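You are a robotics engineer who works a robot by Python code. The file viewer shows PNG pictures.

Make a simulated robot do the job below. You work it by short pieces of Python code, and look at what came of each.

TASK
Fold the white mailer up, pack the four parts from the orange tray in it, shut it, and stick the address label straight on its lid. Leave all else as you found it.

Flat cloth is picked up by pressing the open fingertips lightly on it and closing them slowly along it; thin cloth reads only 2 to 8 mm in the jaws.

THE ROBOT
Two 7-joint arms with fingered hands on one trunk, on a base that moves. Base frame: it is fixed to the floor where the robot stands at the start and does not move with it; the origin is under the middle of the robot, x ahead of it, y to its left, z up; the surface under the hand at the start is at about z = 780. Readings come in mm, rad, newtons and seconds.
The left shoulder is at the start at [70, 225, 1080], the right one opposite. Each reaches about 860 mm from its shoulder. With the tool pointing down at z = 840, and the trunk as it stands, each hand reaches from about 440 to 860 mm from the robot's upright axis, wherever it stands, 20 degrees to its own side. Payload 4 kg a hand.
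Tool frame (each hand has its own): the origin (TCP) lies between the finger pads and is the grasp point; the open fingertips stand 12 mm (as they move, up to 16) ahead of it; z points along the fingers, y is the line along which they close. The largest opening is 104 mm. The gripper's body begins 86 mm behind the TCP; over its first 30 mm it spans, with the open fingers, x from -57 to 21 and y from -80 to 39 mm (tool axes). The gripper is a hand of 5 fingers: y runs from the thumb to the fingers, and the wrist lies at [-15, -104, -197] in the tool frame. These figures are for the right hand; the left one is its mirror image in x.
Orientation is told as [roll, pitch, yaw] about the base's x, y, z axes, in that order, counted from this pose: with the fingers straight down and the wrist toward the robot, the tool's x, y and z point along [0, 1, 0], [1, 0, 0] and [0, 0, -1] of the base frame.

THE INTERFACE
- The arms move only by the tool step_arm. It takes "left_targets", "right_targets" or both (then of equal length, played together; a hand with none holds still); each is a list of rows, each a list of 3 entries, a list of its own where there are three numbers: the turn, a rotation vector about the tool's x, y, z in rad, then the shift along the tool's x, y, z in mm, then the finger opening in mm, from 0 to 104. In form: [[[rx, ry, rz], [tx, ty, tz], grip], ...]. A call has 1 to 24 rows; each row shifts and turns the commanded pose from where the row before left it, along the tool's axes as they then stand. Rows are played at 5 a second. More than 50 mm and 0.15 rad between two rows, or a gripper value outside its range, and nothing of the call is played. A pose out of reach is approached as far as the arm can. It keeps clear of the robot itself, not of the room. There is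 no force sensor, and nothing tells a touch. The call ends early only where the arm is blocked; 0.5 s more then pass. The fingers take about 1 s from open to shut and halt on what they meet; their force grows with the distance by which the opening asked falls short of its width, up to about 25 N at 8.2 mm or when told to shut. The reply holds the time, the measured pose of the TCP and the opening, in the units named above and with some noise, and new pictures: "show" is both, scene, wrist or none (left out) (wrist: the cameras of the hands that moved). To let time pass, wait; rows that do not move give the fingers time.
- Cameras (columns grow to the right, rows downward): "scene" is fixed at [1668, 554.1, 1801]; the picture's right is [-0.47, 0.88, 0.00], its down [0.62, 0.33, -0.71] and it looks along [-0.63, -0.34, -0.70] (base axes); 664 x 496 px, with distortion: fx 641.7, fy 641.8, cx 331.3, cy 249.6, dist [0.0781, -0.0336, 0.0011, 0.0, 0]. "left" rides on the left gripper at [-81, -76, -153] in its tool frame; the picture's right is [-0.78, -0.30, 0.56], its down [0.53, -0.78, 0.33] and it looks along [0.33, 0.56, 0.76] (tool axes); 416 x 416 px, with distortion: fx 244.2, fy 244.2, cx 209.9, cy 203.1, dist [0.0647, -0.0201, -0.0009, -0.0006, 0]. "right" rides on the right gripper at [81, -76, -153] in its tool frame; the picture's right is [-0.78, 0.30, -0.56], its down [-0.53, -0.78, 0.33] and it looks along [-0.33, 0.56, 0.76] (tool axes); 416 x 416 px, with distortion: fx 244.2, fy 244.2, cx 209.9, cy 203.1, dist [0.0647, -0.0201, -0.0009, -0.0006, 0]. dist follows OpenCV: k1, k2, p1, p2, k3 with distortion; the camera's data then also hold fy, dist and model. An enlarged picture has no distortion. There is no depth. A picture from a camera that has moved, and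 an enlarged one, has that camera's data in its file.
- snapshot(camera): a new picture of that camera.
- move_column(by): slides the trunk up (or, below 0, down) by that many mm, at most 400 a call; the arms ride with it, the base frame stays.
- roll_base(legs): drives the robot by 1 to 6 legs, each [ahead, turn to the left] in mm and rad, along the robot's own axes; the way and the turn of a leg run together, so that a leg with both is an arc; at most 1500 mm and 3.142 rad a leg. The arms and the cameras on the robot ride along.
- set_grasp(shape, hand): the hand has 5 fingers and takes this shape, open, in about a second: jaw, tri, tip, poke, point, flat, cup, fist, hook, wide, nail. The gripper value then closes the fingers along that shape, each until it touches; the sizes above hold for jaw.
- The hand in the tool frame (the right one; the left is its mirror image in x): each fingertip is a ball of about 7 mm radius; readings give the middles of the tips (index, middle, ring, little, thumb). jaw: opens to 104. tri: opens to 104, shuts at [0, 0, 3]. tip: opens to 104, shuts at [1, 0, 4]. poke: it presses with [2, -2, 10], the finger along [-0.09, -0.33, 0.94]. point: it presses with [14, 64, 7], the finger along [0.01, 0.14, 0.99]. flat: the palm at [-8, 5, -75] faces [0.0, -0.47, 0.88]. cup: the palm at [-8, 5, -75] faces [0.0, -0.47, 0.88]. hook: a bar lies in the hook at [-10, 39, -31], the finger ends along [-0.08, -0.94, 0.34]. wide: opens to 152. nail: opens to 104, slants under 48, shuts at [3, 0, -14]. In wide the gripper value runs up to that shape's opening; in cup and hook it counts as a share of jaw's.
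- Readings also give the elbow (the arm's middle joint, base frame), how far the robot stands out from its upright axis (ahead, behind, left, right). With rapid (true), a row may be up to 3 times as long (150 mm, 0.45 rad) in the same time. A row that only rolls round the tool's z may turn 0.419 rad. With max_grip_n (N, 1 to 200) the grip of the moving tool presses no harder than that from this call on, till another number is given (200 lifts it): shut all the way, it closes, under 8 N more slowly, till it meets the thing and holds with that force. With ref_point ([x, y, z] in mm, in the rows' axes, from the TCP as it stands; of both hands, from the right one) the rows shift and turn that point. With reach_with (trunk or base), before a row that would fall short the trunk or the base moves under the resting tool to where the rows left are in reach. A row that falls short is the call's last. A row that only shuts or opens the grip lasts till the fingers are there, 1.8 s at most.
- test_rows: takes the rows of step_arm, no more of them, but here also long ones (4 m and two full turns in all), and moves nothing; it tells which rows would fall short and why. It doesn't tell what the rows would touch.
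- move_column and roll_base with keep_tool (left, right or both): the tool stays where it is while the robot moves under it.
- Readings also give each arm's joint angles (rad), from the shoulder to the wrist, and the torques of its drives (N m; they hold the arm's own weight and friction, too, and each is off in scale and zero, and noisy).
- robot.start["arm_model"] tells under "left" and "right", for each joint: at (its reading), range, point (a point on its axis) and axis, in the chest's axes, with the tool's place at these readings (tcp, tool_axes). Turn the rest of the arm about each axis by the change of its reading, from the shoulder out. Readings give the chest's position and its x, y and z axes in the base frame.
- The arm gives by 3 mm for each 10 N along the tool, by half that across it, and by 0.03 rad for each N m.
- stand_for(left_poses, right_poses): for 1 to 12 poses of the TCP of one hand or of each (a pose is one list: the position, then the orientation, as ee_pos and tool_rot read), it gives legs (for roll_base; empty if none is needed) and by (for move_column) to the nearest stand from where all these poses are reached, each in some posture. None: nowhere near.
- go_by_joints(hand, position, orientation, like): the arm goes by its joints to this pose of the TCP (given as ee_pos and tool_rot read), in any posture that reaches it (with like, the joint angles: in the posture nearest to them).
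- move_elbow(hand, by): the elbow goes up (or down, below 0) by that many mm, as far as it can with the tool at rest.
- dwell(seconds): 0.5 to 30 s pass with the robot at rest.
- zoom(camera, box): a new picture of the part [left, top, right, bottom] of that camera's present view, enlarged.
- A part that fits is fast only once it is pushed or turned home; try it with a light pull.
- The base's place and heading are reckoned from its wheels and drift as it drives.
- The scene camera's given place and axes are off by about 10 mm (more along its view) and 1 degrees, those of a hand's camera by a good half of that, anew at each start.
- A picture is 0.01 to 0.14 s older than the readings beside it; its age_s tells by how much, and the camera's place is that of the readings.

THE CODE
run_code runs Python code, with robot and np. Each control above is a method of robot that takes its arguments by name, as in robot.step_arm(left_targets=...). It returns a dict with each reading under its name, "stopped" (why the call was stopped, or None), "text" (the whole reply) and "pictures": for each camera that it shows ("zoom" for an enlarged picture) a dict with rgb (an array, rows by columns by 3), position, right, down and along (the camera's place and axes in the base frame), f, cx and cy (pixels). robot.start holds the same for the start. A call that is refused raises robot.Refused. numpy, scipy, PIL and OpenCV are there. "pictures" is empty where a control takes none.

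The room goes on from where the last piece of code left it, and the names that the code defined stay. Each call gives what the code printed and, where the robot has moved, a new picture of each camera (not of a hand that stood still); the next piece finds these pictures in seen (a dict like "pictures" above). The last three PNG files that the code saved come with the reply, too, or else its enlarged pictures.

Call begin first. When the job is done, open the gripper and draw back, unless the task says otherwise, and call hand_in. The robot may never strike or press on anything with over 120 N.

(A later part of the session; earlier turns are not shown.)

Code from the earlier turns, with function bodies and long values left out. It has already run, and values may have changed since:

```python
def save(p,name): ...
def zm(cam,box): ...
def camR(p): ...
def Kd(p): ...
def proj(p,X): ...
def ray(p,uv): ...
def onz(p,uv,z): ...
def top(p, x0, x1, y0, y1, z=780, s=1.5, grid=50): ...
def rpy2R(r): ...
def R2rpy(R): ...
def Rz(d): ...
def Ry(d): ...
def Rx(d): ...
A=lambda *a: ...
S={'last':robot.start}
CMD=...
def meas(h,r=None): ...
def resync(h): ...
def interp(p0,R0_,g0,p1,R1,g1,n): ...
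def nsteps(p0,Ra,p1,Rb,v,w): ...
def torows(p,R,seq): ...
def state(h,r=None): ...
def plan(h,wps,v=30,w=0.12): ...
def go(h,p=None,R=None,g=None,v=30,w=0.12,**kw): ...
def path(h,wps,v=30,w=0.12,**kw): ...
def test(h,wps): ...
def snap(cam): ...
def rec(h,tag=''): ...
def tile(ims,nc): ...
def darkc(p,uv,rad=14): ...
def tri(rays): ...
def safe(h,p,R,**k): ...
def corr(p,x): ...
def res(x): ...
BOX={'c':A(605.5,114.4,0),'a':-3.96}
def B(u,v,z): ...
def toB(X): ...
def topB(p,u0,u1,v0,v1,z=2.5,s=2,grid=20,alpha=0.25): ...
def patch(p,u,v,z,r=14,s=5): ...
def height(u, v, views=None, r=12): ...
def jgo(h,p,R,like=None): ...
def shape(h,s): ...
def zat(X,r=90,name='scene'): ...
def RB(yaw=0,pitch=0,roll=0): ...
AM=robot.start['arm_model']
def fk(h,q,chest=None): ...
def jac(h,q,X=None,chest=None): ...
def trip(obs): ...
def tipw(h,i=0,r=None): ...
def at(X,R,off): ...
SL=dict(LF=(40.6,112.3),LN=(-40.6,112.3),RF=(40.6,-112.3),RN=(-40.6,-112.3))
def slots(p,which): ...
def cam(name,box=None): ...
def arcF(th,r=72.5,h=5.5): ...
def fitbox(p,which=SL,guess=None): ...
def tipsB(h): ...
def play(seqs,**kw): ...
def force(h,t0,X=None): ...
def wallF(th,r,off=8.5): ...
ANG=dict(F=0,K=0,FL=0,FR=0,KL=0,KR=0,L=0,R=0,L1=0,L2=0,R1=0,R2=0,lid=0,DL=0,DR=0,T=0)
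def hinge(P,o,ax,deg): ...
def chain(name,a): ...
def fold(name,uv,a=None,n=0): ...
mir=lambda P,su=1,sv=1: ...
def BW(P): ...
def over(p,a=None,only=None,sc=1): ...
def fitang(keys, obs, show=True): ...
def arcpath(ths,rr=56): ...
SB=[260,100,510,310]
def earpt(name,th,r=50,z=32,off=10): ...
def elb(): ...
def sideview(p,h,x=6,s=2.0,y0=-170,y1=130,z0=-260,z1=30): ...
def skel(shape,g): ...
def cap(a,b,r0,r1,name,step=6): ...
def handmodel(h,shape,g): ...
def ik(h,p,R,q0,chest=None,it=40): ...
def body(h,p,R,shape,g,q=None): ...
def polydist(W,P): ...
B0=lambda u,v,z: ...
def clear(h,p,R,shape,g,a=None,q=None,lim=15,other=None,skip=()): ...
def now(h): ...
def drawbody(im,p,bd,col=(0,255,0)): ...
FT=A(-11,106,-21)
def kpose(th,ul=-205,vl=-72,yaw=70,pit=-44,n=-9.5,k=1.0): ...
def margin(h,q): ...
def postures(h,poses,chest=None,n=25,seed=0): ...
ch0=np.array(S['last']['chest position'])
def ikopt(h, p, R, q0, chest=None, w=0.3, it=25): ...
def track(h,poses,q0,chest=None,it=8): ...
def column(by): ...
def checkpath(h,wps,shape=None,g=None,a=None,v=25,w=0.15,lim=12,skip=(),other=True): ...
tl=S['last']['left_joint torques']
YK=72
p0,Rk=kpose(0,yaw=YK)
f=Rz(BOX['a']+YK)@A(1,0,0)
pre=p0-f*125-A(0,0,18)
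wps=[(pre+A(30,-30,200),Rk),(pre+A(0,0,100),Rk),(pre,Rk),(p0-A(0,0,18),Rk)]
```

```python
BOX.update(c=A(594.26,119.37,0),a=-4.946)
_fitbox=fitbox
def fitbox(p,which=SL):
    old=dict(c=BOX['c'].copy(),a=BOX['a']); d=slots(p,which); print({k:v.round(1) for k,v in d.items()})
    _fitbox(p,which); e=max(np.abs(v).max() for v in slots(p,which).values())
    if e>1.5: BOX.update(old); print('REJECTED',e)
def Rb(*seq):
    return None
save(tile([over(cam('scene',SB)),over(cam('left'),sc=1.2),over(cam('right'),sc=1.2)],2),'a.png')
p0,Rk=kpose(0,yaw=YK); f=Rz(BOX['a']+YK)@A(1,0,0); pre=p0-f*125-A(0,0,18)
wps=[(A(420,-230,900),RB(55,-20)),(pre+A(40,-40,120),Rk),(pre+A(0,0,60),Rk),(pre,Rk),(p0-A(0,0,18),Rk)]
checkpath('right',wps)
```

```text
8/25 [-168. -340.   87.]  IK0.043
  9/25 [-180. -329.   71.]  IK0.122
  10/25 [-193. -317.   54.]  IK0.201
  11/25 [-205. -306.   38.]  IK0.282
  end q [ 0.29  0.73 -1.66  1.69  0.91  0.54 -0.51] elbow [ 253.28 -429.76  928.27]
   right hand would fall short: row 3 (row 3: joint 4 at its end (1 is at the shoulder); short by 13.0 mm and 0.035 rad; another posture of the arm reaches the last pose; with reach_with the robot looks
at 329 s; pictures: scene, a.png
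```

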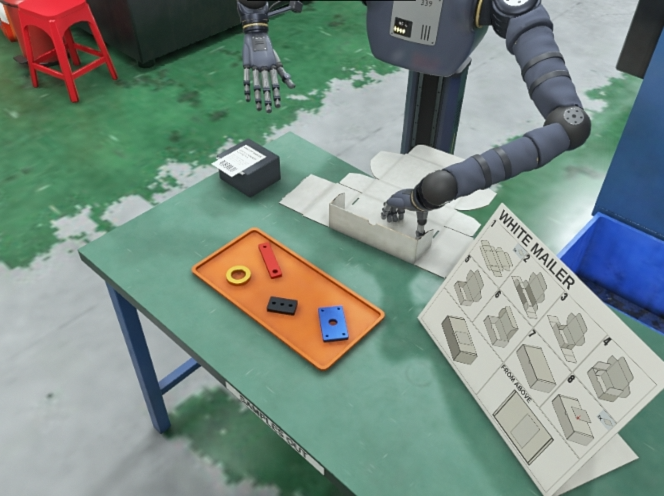

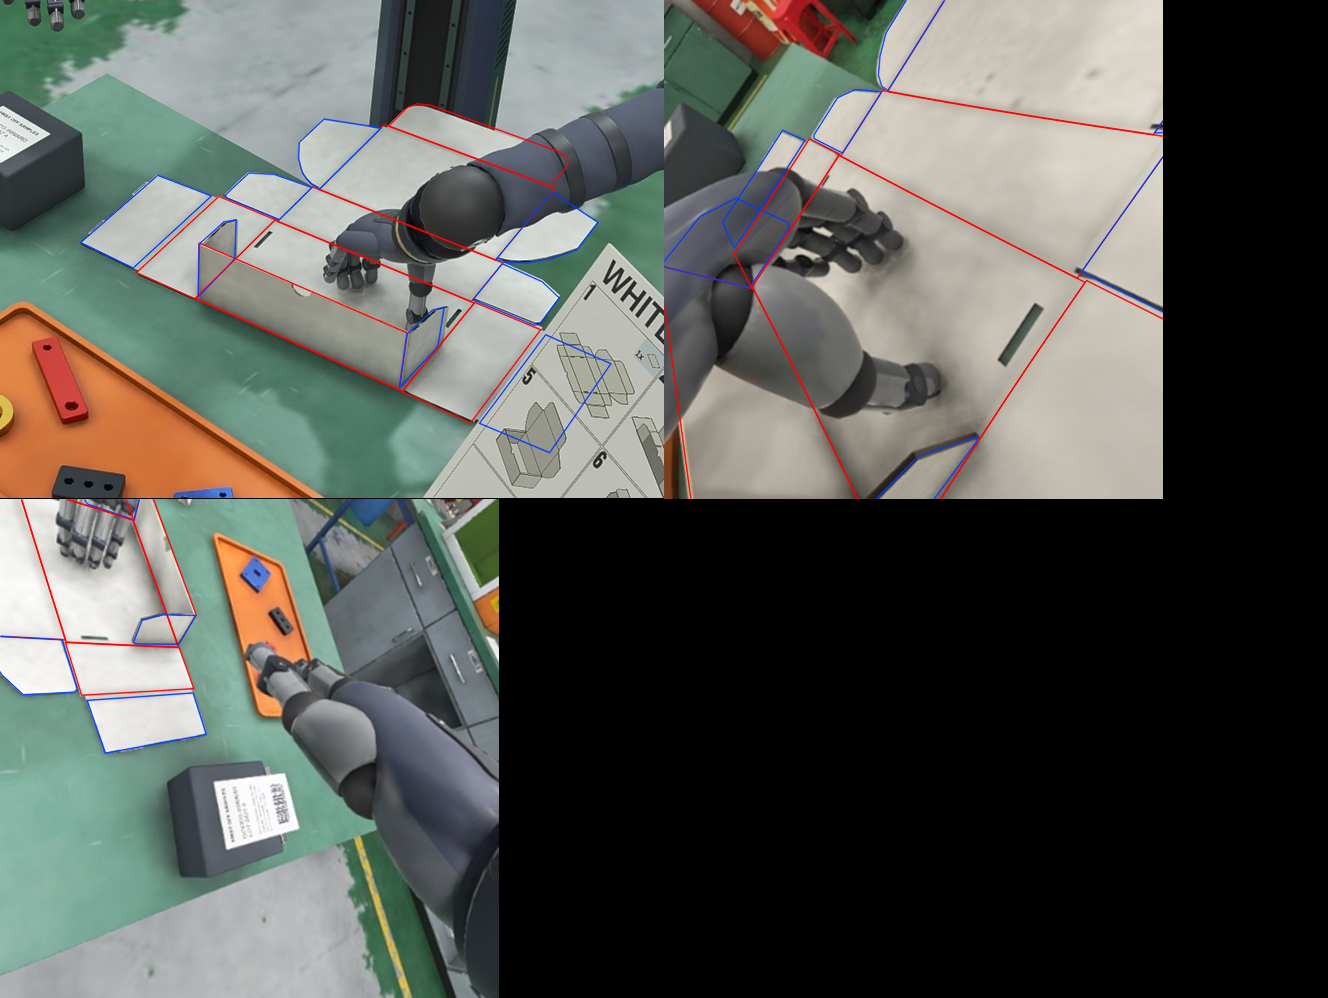

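```python
wps=[(A(430,-330,930),RB(65,0)),(A(300,-370,830),RB(72,-22)),(A(260,-270,720),Rk),(pre,Rk)]
checkpath('right',wps+[(p0-A(0,0,18),Rk)])
```

```text
16/33 [-272. -472.    3.]  IK0.078
  17/33 [-279. -458.  -13.]  IK0.158
  18/33 [-286. -444.  -29.]  IK0.241
  19/33 [-293. -430.  -44.]  IK0.326
  20/33 [-299. -417.  -60.]  IK0.413
  21/33 [-296. -395.  -67.]  IK0.455
  22/33 [-293. -374.  -74.]  IK0.503
  23/33 [-290. -353.  -81.]  IK0.541
  24/33 [-286. -331.  -87.]  IK0.590
  25/33 [-283. -310.  -94.]  IK0.643
  26/33 [-280. -289. -101.]  IK0.698
  27/33 [-276. -267. -108.]  IK0.755
  28/33 [-273. -246. -115.]  IK0.814
  29/33 [-265. -222. -115.]  IK0.865
  30/33 [-258. -199. -115.]  IK0.918
  31/33 [-250. -175. -115.]  IK0.973
  32/33 [-242. -151. -115.]  IK1.031
  33/33 [-235. -127. -115.]  IK1.091
  end q [ 1.6   2.28 -2.54  2.38  2.48 -0.89 -2.22] elbow [ -25.5  -481.94 1155.96]
   every row is in reach
at 329 s; pictures: scene
```

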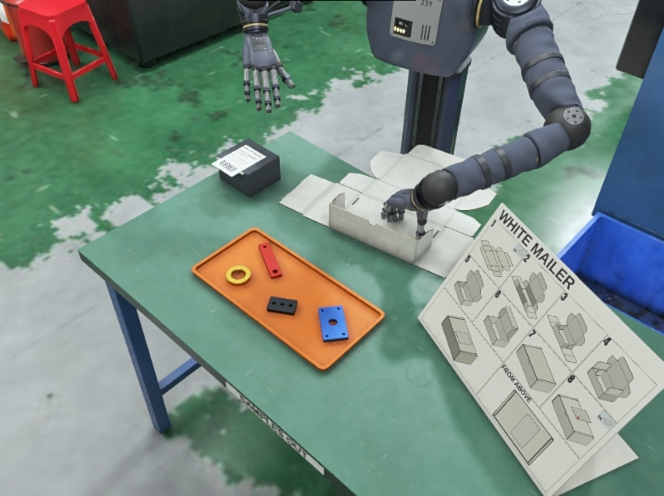

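```python
r=robot.move_elbow(hand='right',by=-150); S['last']=r; elb()
checkpath('right',wps+[(p0-A(0,0,18),Rk)])
r=path('right',wps[:2],v=25); elb()
```

```text
elbows [409.8, 436.4, 1056.0] [259.0, -517.6, 1047.4] 
 qL [1.051, 0.742, -1.358, 1.449, 1.878, -1.344, -1.597] qR [0.377, 1.105, -0.105, 2.344, 1.353, -1.443, 0.138]
  end q [-0.58  0.02 -0.13  1.68  1.62 -1.02 -2.03] elbow [  16.14 -228.1   892.58]
   every row is in reach
right p=[ 300.1 -368.5  827.9] err=[ 0.1  1.5 -2.1] rerr=[ 0.14 -0.41  0.02] grip=0.0
elbows [409.8, 436.4, 1056.0] [-13.6, -362.7, 956.0] 
 qL [1.051, 0.742, -1.358, 1.449, 1.878, -1.342, -1.597] qR [-0.766, 0.394, 0.908, 2.014, 1.847, -1.717, -1.552]
at 335 s; pictures: scene, right, left
```

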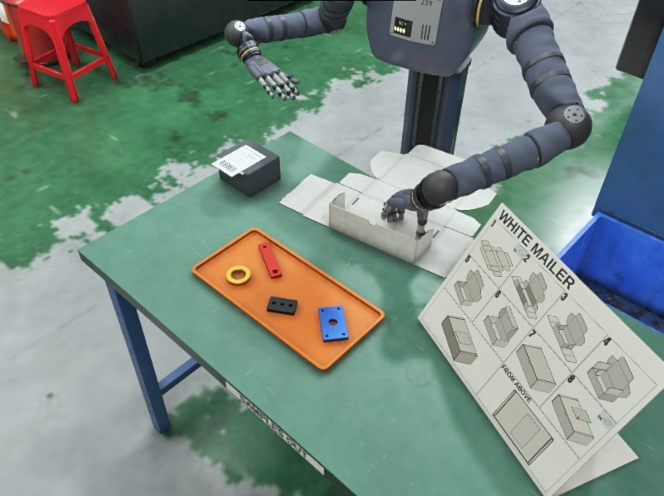

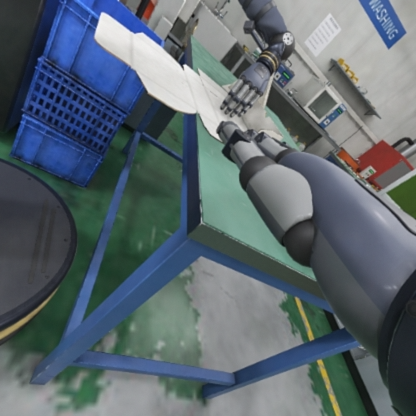

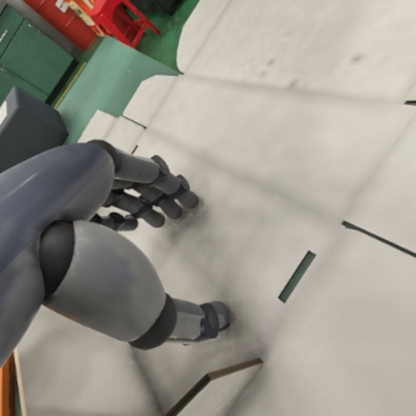

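```python
def ulf(t): return np.interp(t,[0,25,70,130],[-205,-205,-180,-180])
kp=lambda t: kpose(t,ul=ulf(t),yaw=YK)
wps2=wps[2:]+[(p0-A(0,0,14),Rk)]
checkpath('right',wps2+[kp(t) for t in range(0,91,10)],skip=('lid','DR','T','K','KR'))
r=path('right',wps2[:2],v=20); elb()
print(tipsB('right'))
```

```text
end q [-0.    0.38 -0.34  2.11  1.5  -1.31  0.55] elbow [ 199.02 -341.7   870.05]
   every row is in reach
right p=[ 301.6 -100.3  663.3] err=[ 0.69  1.99 -1.96] rerr=[-0.03 -0.39  0.08] grip=0.0
elbows [409.8, 436.4, 1056.0] [-12.4, -290.8, 919.0] 
 qL [1.052, 0.742, -1.356, 1.45, 1.878, -1.344, -1.593] qR [-0.716, 0.204, 0.042, 1.691, 1.873, -1.168, -2.15]
[[-268.26 -190.09  -31.52]
 [-244.59 -188.33  -28.41]
 [-226.16 -202.59  -31.47]
 [-212.06 -233.56  -38.01]
 [-308.99 -224.98  -44.16]]
at 339 s; pictures: scene, right
```

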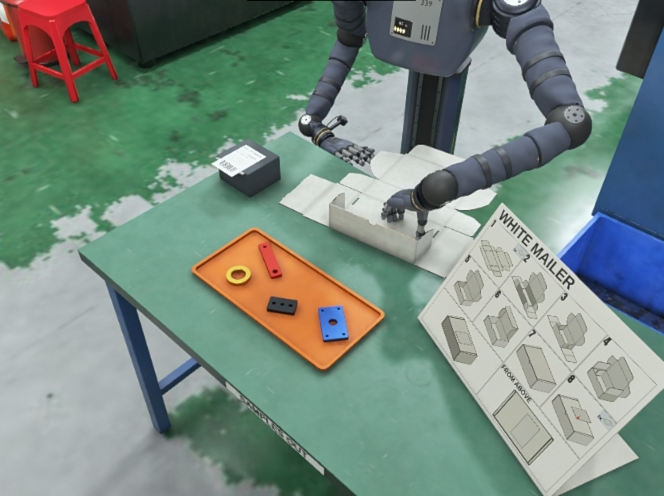

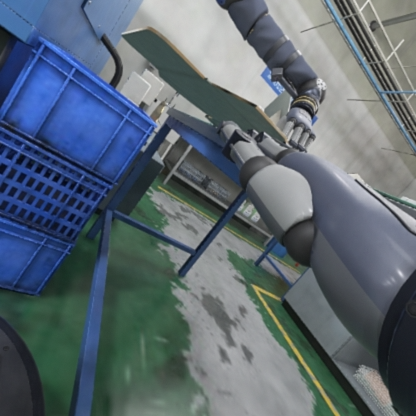

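```python
r=path('right',wps2[2:],v=15); print(tipsB('right')); elb()
tr=S['last']['right_joint torques']; ims=[]
for ts in ([0,5,10],[15,20,25],[30,35,40]):
    r=path('right',[kp(t) for t in ts],v=6,w=0.06); print(ts[-1],force('right',tr,tipw('right',1)),force('left',tl))
    ims.append(over(cam('scene',[240,70,520,310]),dict(ANG,K=ts[-1])))
    if r['stopped']: break
elb()
save(tile(ims,2),'a.png')
```

```text
right p=[349.7  12.5 668.3] err=[ 0.05 -0.32 -0.96] rerr=[-0.03 -0.39  0.08] grip=0.0
[[-230.06  -73.56  -26.52]
 [-206.39  -71.8   -23.41]
 [-187.96  -86.06  -26.47]
 [-173.87 -117.04  -33.01]
 [-270.79 -108.46  -39.16]]
elbows [409.8, 436.4, 1056.0] [31.5, -284.1, 891.0] 
 qL [1.051, 0.742, -1.356, 1.449, 1.88, -1.344, -1.597] qR [-0.552, 0.202, -0.312, 1.698, 1.799, -0.813, -2.058]
right p=[335.5  15.9 711.5] err=[ 0.46  1.82 -0.69] rerr=[-0.04 -0.43 -0.09] grip=0.0
10 [-2.16 -2.03 -0.7 ] [ 0.19  1.94 16.3 ]
right p=[322.   17.5 758.7] err=[-1.03  2.38 -0.54] rerr=[-0.08 -0.07 -0.07] grip=0.0
25 [-3.07 -0.66 -1.55] [-0.3   1.83 17.78]
right p=[328.5  16.  802.8] err=[-1.43  1.48  0.34] rerr=[-0.17 -0.18  0.19] grip=95.9
40 [-4.93  2.32 -3.42] [ 0.32  1.12 17.64]
elbows [409.8, 436.4, 1056.0] [53.1, -352.2, 903.1] 
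 qL [1.052, 0.742, -1.356, 1.452, 1.88, -1.342, -1.593] qR [-0.506, 0.41, -0.394, 2.22, 1.248, -0.857, -0.543]
at 349 s; pictures: scene, right, a.png
```

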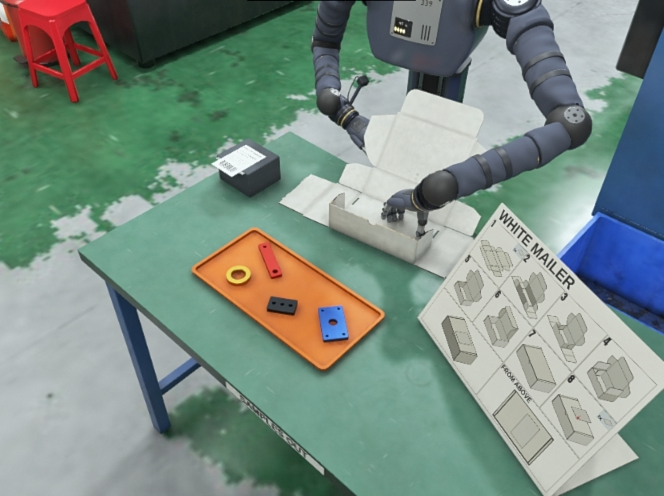

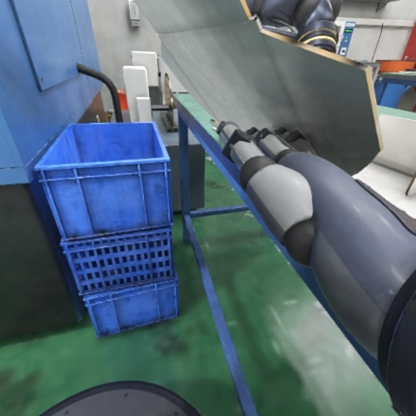

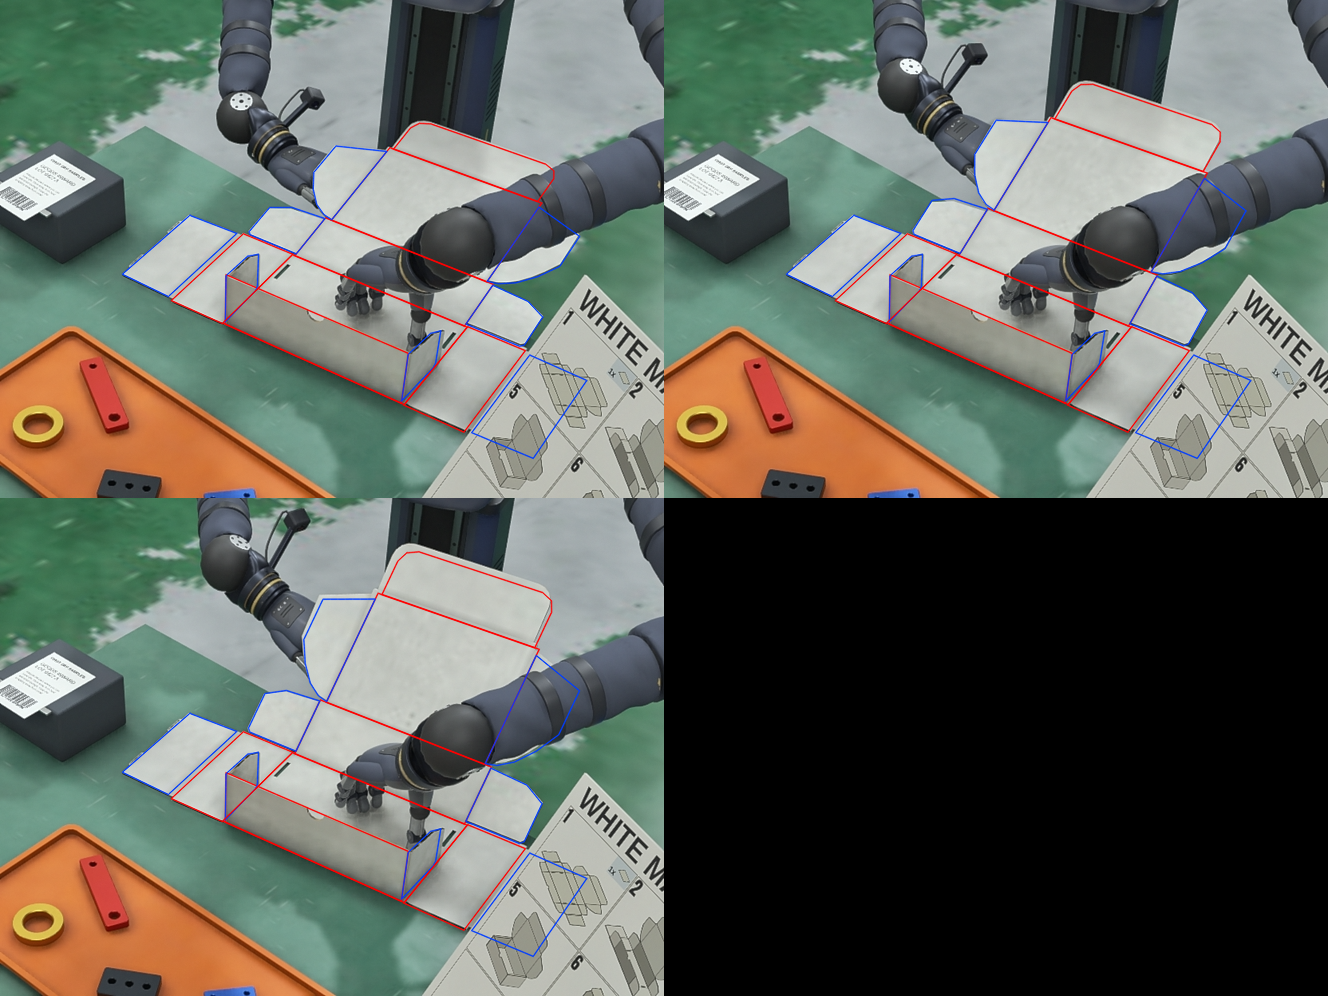

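```python
print(clear('left',*meas('left'),'jaw',70,dict(ANG,K=74,lid=5),S['last']['left_joint angles'],skip=('base','table')))
ims=[]
r=path('right',[kp(t) for t in (45,50,55,60,65,70,74)],v=6,w=0.06); elb()
ims.append(over(cam('scene',[240,50,540,310]),dict(ANG,K=74)))
r=path('right',[kp(t) for t in (65,55,45,35,25,18)],v=8,w=0.08); elb()
robot.dwell(seconds=1)
ims.append(over(cam('scene',[240,50,540,310]),dict(ANG,K=30)))
save(tile(ims,2),'a.png')
```

```text
FL:th2=14
right p=[374.5  13.1 880.9] err=[-1.96  2.6  -1.38] rerr=[-0.44 -0.29  0.51] grip=95.9
elbows [409.8, 436.4, 1056.0] [147.3, -337.2, 869.9] 
 qL [1.051, 0.742, -1.356, 1.449, 1.88, -1.342, -1.595] qR [-0.178, 0.374, -0.337, 2.213, 1.342, -1.23, 0.269]
right p=[325.1  18.1 736.9] err=[-2.01  3.33  0.  ] rerr=[-0.1  -0.28  0.16] grip=0.0
elbows [409.8, 436.4, 1056.0] [28.5, -339.8, 911.4] 
 qL [1.052, 0.742, -1.356, 1.45, 1.878, -1.342, -1.593] qR [-0.579, 0.384, -0.429, 2.016, 1.527, -0.665, -1.333]
at 359 s; pictures: scene, right, a.png
```

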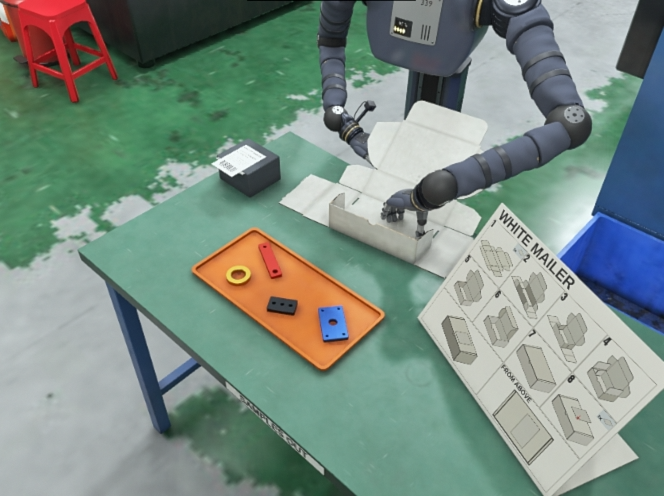

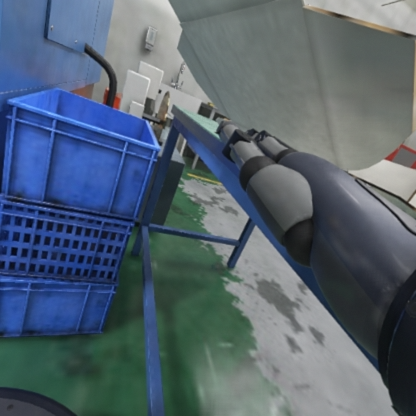

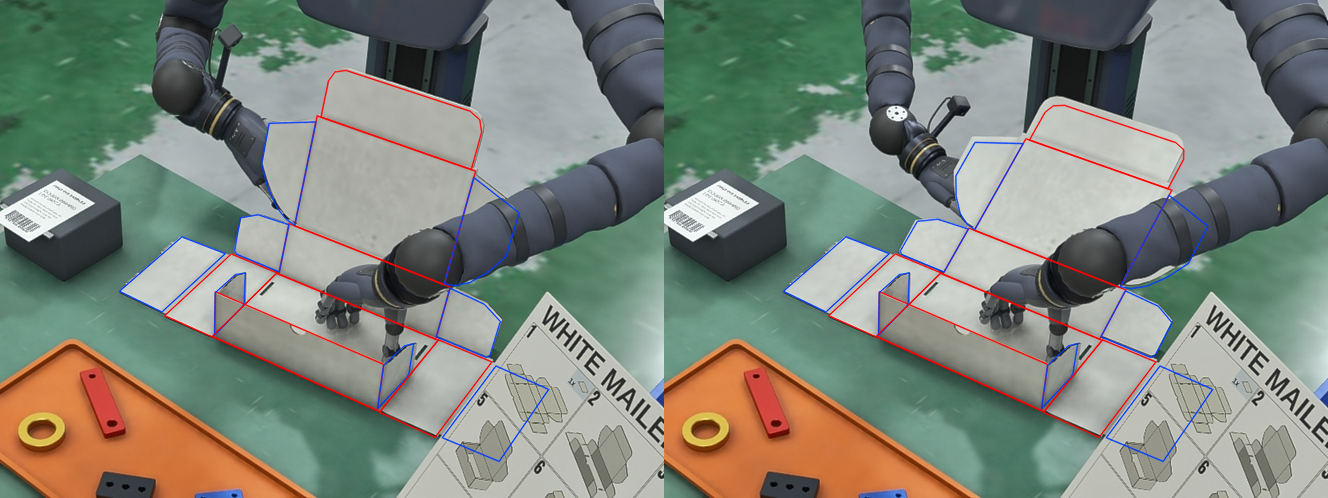

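```python
ANG['K']=33
for yaw in (-45,-60):
  for u,v in ((-10,228),(0,235)):
    p,R=B(u,v,14),RB(yaw); q,e=ikopt('left',p,R,S['last']['left_joint angles'])
    print(yaw,u,v,fk('left',q)[2][3],[clear('left',p,R,'jaw',55,dict(ANG,K=t),q,skip=('L','L2','table'),lim=25) for t in (33,70,100,135)])
wps=[(B(-18,50,30),),(B(-10,60,105),None,55),(B(0,170,105),RB(-85)),(B(-5,230,90),RB(-55)),(B(-5,230,28),)]
checkpath('left',wps,skip=('base','table'))
```

```text
-45 -10 228 [ 273.31  532.   1100.59] ['', '', '', 'DL:idx1=21']
-45 0 235 [ 279.36  529.06 1096.52] ['', '', '', '']
-60 -10 228 [ 287.57  523.7  1087.52] ['', '', '', 'DL:mid1=21']
-60 0 235 [ 294.44  519.95 1083.62] ['', '', '', 'DL:idx1=24']
  end q [ 0.89  1.23 -1.23  1.57  1.9  -0.83 -0.99] elbow [ 285.95  528.26 1101.93]
   every row is in reach
at 359 s; pictures: scene
```

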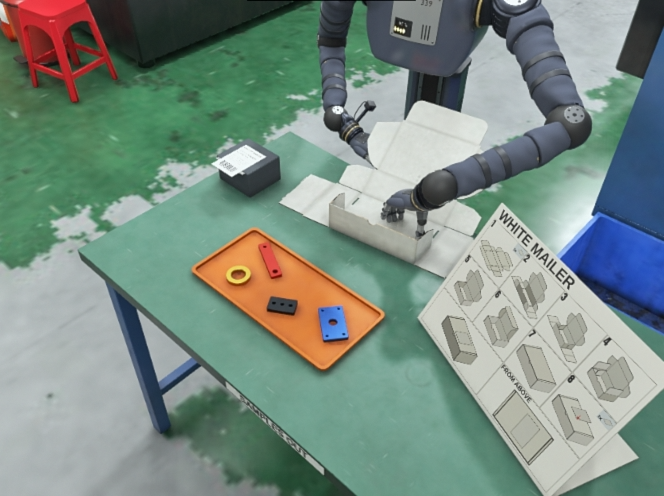

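```python
pr=cam('right'); save(cam('right',[0,0,208,208]),'b.png')
for uv in [(50,97),(70,40),(85,3)]:
    v=ray(pr,[uv])[0]; o=pr['position']; print(uv,o+v*(552-o[1])/v[1])
path('left',wps[:3],v=20); elb()
```

```text
(50, 97) [227.24 552.   719.14]
(70, 40) [248.2  552.   838.03]
(85, 3) [264.11 552.   909.49]
left p=[610.5 289.8 885.6] err=[1.58 1.06 0.6 ] rerr=[-0.34  0.11  0.11] grip=54.3
elbows [337.3, 509.5, 1107.1] [29.9, -341.6, 909.4] 
 qL [1.098, 1.086, -1.21, 1.559, 1.972, -1.258, -1.248] qR [-0.578, 0.384, -0.429, 2.018, 1.525, -0.667, -1.33]
at 362 s; pictures: scene, left, b.png
```

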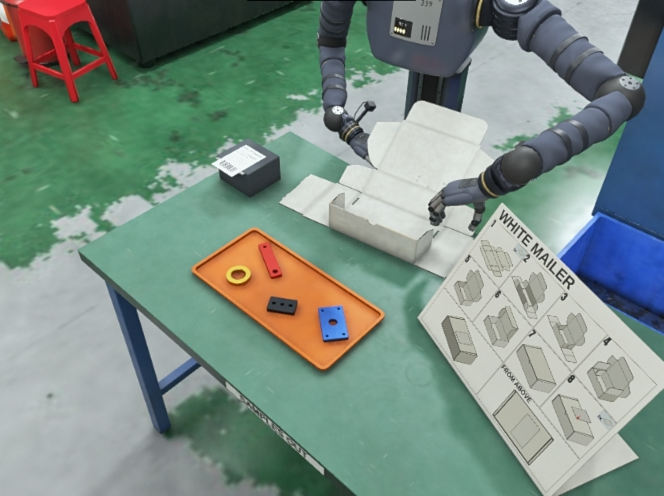

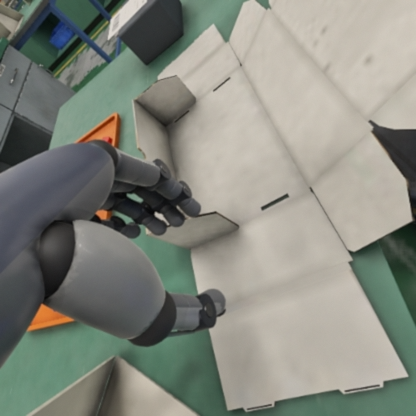

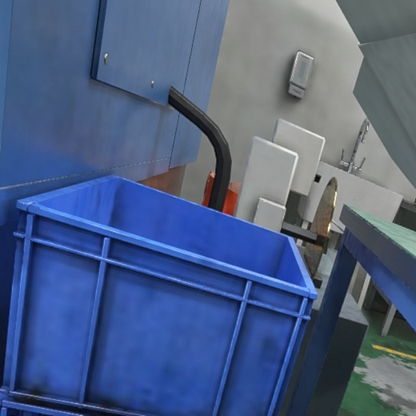

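```python
path('left',wps[3:],v=20); elb(); tl=S['last']['left_joint torques']
go('left',B(-5,230,5),v=5); print(force('left',tl))
checkpath('right',[kp(t) for t in range(25,136,10)],skip=('lid','DR','T','K','KR'))
ZB=[240,50,540,310]
ims=[]
for ts in ([25,35,45,55,65,75],[82,90,97],[104,110,116]):
    r=path('right',[kp(t) for t in ts],v=7,w=0.07); elb()
    ims.append(over(cam('scene',ZB),dict(ANG,K=ts[-1])))
    if r['stopped']: break
ims.append(over(cam('left'),dict(ANG,K=ts[-1]),sc=1.2))
save(tile(ims,2),'a.png')
```

```text
left p=[609.8 349.9 809.6] err=[0.69 0.96 1.6 ] rerr=[-0.16  0.17  0.01] grip=54.3
elbows [287.7, 531.4, 1106.0] [29.1, -343.4, 909.9] 
 qL [0.908, 1.23, -1.257, 1.58, 1.911, -0.82, -0.991] qR [-0.578, 0.382, -0.428, 2.012, 1.529, -0.667, -1.335]
left p=[608.4 349.7 794.5] err=[-0.71  0.76  9.5 ] rerr=[-0.11 -0.26  0.13] grip=54.7
[-0.69  0.77 16.  ]
  end q [ 0.39  0.39 -0.5   1.55  1.95 -1.38  1.01] elbow [ 316.86 -342.64  900.94]
   every row is in reach
right p=[376.8  12.8 883.9] err=[-1.44  2.46 -0.66] rerr=[-0.13 -0.39  0.37] grip=95.9
elbows [288.0, 526.0, 1100.0] [149.8, -340.4, 872.4] 
 qL [0.904, 1.215, -1.292, 1.552, 1.937, -0.778, -1.031] qR [-0.164, 0.374, -0.342, 2.203, 1.354, -1.229, 0.281]
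right p=[424.5   8.9 925.5] err=[-1.58  2.7   0.  ] rerr=[-0.1  -0.03  0.19] grip=0.0
elbows [289.2, 529.1, 1100.5] [221.1, -327.1, 865.9] 
 qL [0.909, 1.215, -1.293, 1.555, 1.929, -0.782, -1.023] qR [0.054, 0.335, -0.314, 2.051, 1.529, -1.388, 0.668]
right p=[475.6   3.6 945.2] err=[-1.6   1.82  1.08] rerr=[-0.28 -0.01  0.39] grip=96.0
elbows [289.2, 529.1, 1100.5] [267.9, -318.6, 870.0] 
 qL [0.909, 1.216, -1.295, 1.557, 1.925, -0.78, -1.019] qR [0.211, 0.298, -0.316, 1.833, 1.672, -1.47, 0.897]
at 377 s; pictures: scene, right, left, a.png
```

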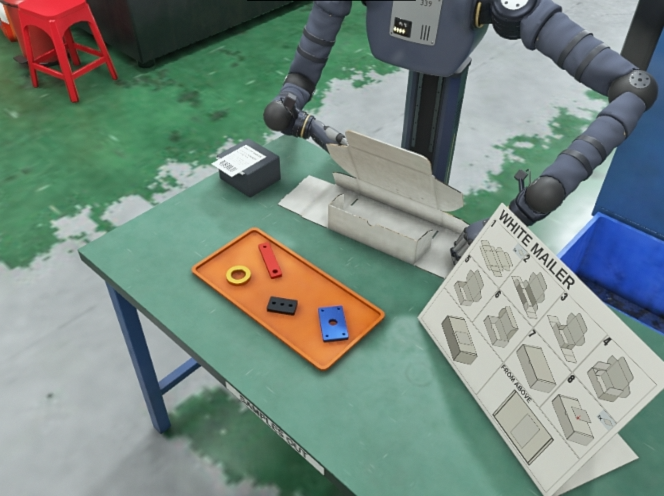

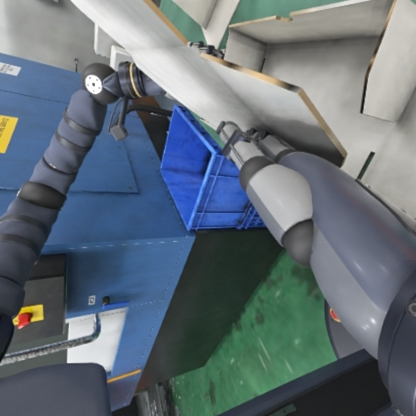

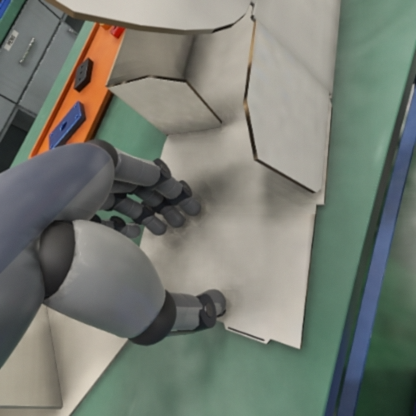

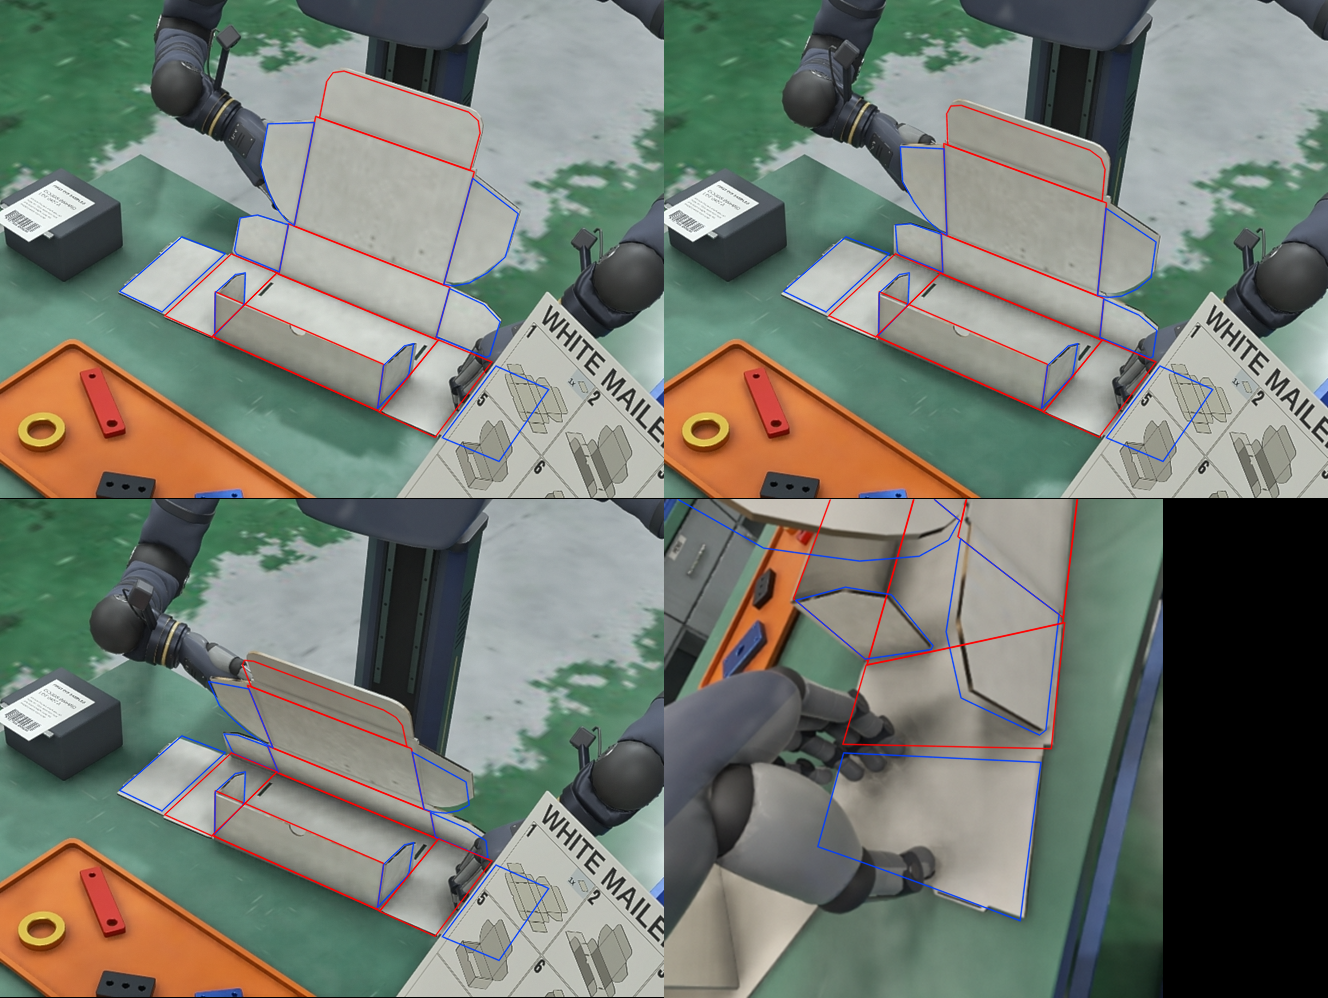

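```python
r=path('right',[kp(t) for t in (122,128)],v=6,w=0.06)
a=cam('left')
r=path('right',[kp(t) for t in (120,110,100,90,80,72)],v=7,w=0.07); elb()
robot.dwell(seconds=1.5)
b=cam('left'); c=cam('scene',ZB)
save(tile([over(a,dict(ANG,K=126),sc=1.2),over(b,dict(ANG,K=88),sc=1.2),over(c,dict(ANG,K=88))],2),'a.png')
```

```text
right p=[510.6   1.2 947.5] err=[-0.94  2.39  0.7 ] rerr=[0.23 0.12 0.17] grip=96.0
right p=[371.9  12.3 877.3] err=[-1.14  1.51 -0.35] rerr=[-0.24 -0.17  0.17] grip=0.0
elbows [292.9, 527.4, 1099.1] [142.8, -338.1, 871.5] 
 qL [0.911, 1.216, -1.295, 1.559, 1.922, -0.784, -1.016] qR [-0.199, 0.375, -0.34, 2.227, 1.325, -1.208, 0.237]
at 387 s; pictures: scene, right, a.png
```

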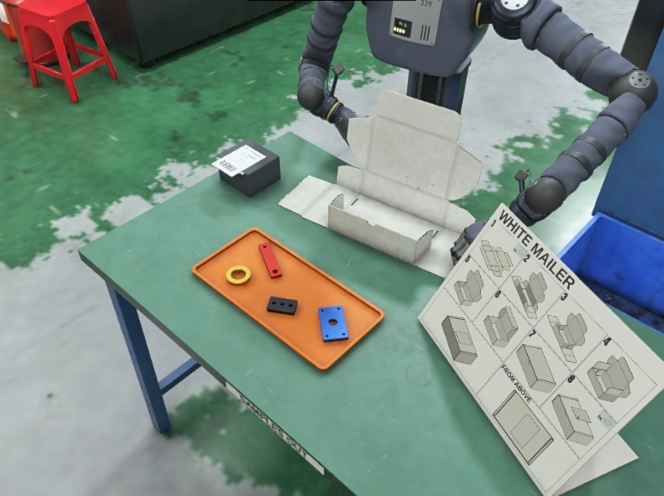

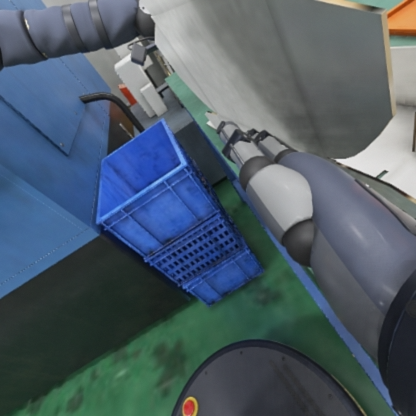

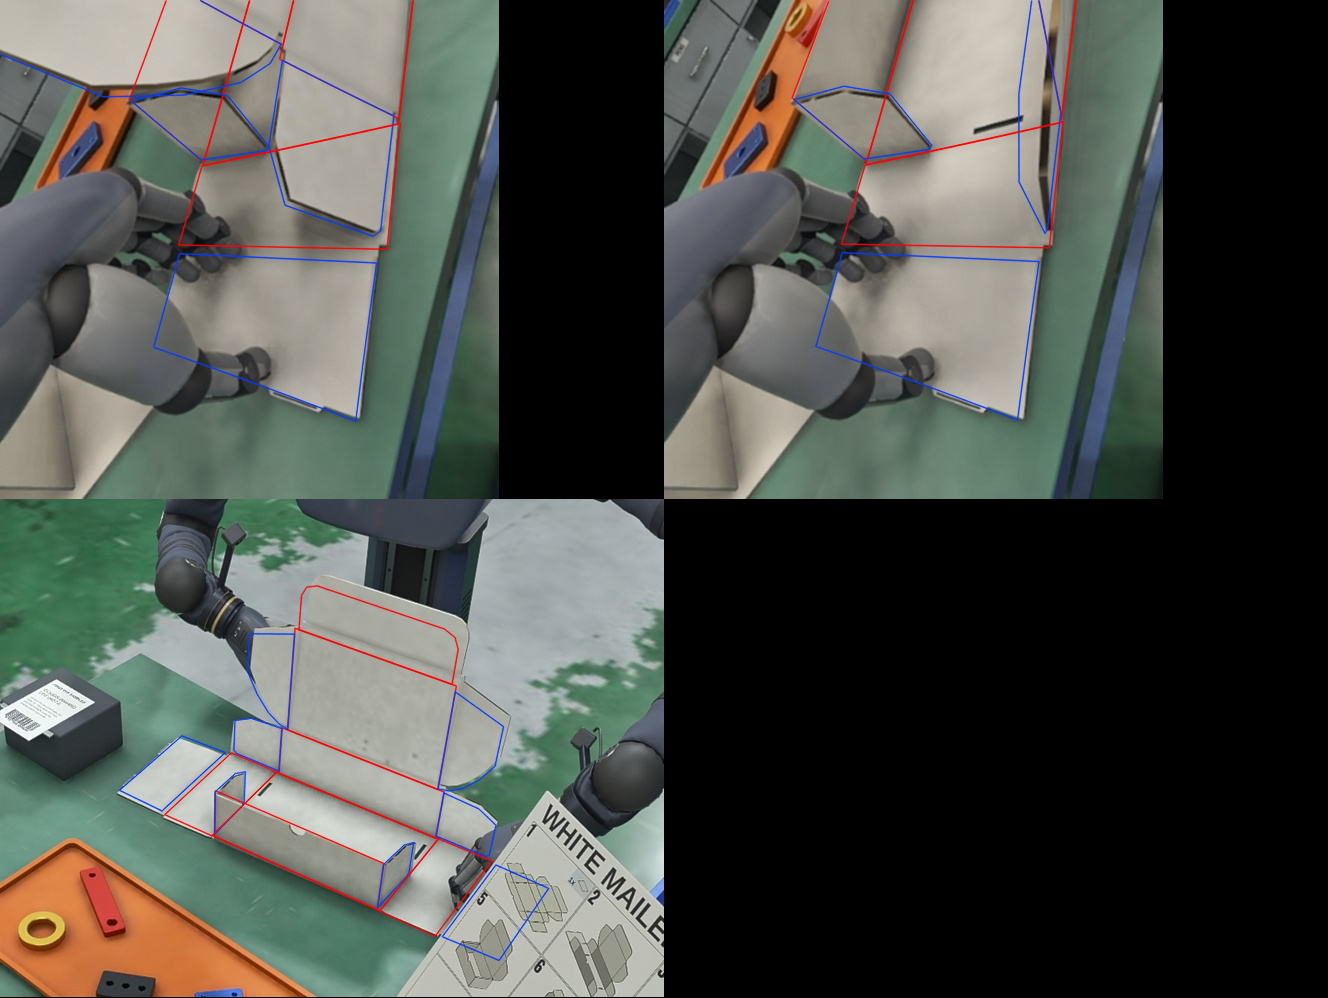

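```python
r=path('right',[kp(t) for t in (80,90,100,110,120,126,131)],v=7,w=0.07)
robot.dwell(seconds=0.5)
r=path('right',[kp(t) for t in (122,110,100,90,80,72)],v=7,w=0.07); elb()
robot.dwell(seconds=1.5)
b=cam('left'); c=cam('scene',ZB)
save(tile([over(b,dict(ANG,K=86),sc=1.2),over(c,dict(ANG,K=86))],2),'a.png'); save(c,'b.png')
```

```text
right p=[517.7  -0.5 948.4] err=[-2.45  1.44  2.06] rerr=[ 0.21 -0.22  0.44] grip=0.0
right p=[371.9  12.7 879.4] err=[-1.14  1.91  1.75] rerr=[ 0.2  -0.19 -0.01] grip=96.1
elbows [291.2, 527.9, 1099.4] [137.1, -338.2, 869.7] 
 qL [0.908, 1.216, -1.292, 1.555, 1.932, -0.782, -1.026] qR [-0.204, 0.37, -0.333, 2.225, 1.33, -1.211, 0.23]
at 402 s; pictures: scene, right, a.png, b.png
```

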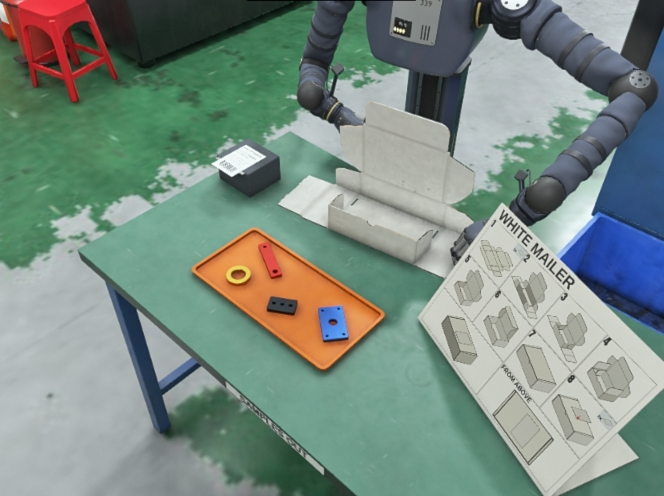

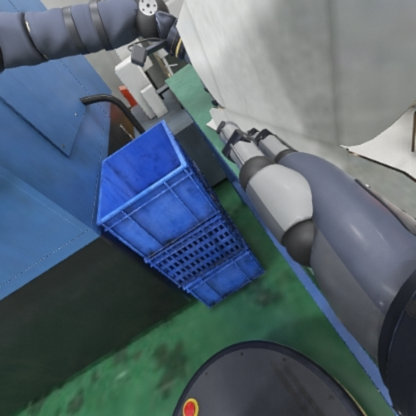

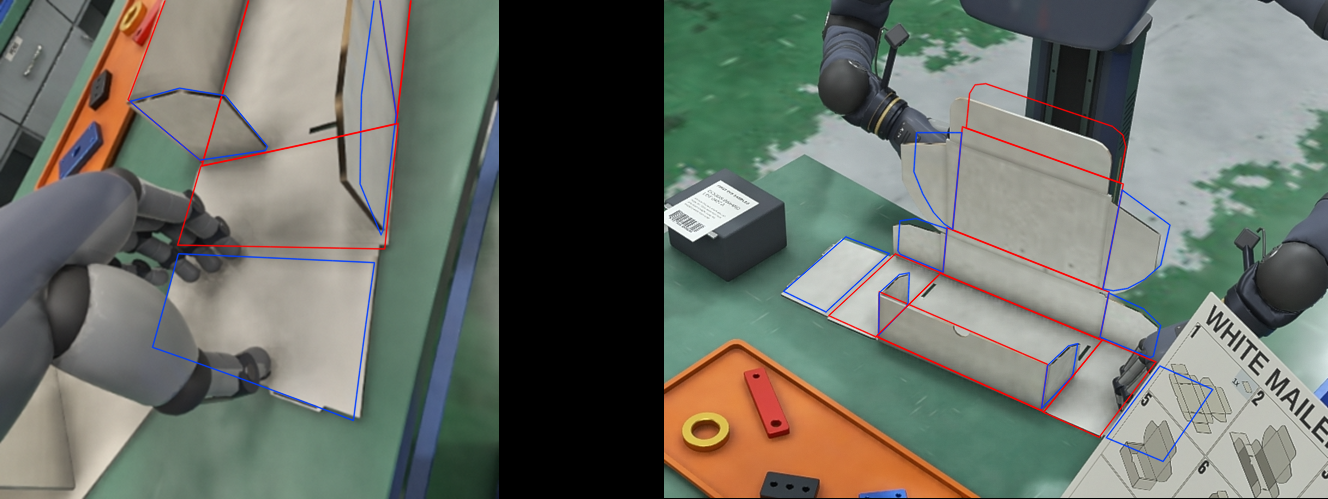

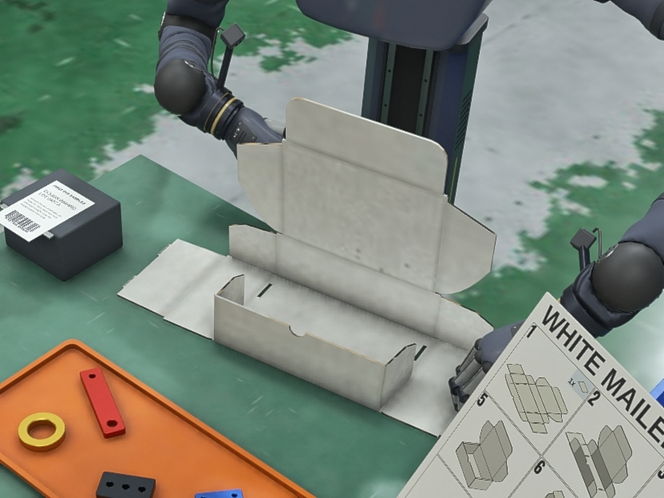

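```python
ANG['K']=96
PT=A(14,63,0)
Rq=RB(90,-25)
p_,R_=kp(72); f=R_@A(0,.79,.61)
wps=[(p_-f*120,),(at(B(-70,-300,130),Rq,PT),Rq)]
checkpath('right',wps)
def kear(t,z=36,r=46,off=9): return at(B(*earpt('KR',t,r=r,z=z,off=off)),Rq,PT)
for K in (85,105):
  for t in (0,20,40,60,90,122):
    print(K,t,clear('right',kear(t),Rq,'point',104,dict(ANG,K=K,KR=t),lim=12))
```

```text
end q [ 0.03  0.8   0.02  1.89  1.85 -1.44 -1.18] elbow [ 209.11 -461.97  947.82]
   every row is in reach
85 0 KR:idx2=-7 block:palm=23
85 20 KR:idx3=-2 block:palm=13
85 40 KR:idx3=-2 block:ring=9
85 60 KR:idx3=-1 block:ring=7
85 90 KR:idx3=0 block:ring=16
85 122 KR:idx3=2
105 0 KR:idx3=9 block:palm=23
105 20 KR:idx3=9 block:palm=13
105 40 KR:idx3=8 block:ring=9
105 60 KR:idx3=6 block:ring=7
105 90 KR:idx3=0 block:ring=16
105 122 KR:idx3=-5
at 402 s; pictures: scene
```

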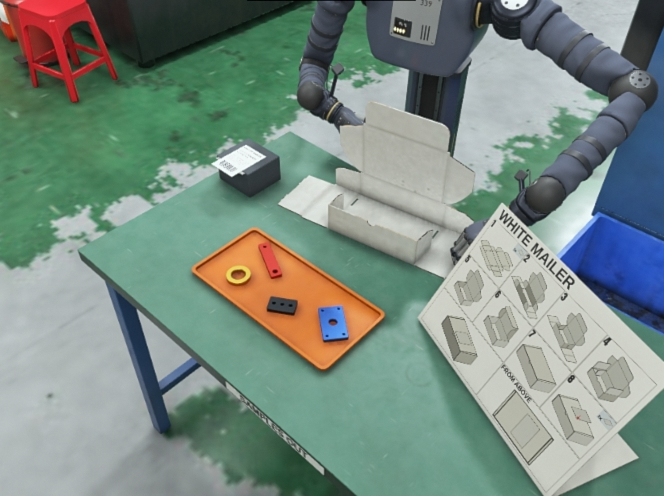

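```python
Rq=RB(88,-14)
for K in (85,105):
  for t in (0,20,40,60,90,122):
    print(K,t,clear('right',kear(t),Rq,'point',104,dict(ANG,K=K,KR=t),lim=18))
wps=[(p_-f*120,),(at(B(-60,-260,130),Rq,PT),Rq)]
checkpath('right',wps)
path('right',wps,v=20); shape('right','point'); elb()
pr=cam('right'); print(slots(pr,SL)); save(over(pr,sc=2),'a.png')
```

```text
85 0 KR:idx2=-7
85 20 KR:idx2=-3
85 40 KR:idx3=-2
85 60 KR:idx3=-1
85 90 KR:idx3=1
85 122 KR:idx3=2
105 0 KR:idx3=9
105 20 KR:idx3=9
105 40 KR:idx3=8
105 60 KR:idx3=6
105 90 KR:idx3=0 DR:idx1=14
105 122 K:idx2=16 KR:idx3=-5 DR:palm=5
  end q [ 0.21  0.84 -0.18  2.02  1.65 -1.38 -0.9 ] elbow [ 247.05 -469.18  963.63]
   every row is in reach
right p=[ 518.5 -195.8  896.8] err=[-0.07  1.06  2.04] rerr=[-0.29 -0.3   0.29] grip=96.1
point 0.0 [[14.5, 66.6, -1.3], [-9.8, -7.8, -54.7], [-24.9, -10.2, -56.8], [-39.1, -11.4, -60.6], [17.9, 33.2, -26.8]]
elbows [291.2, 527.9, 1099.4] [251.1, -443.7, 936.6] 
 qL [0.908, 1.216, -1.293, 1.555, 1.93, -0.784, -1.026] qR [0.188, 0.731, -0.091, 2.035, 1.578, -1.499, -0.89]
{'LF': array([-14.2 ,  23.89]), 'LN': array([-47.67, -41.46]), 'RF': array([-12.76, -15.16]), 'RN': array([-28.03,  -5.95])}
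at 407 s; pictures: scene, right, a.png
```

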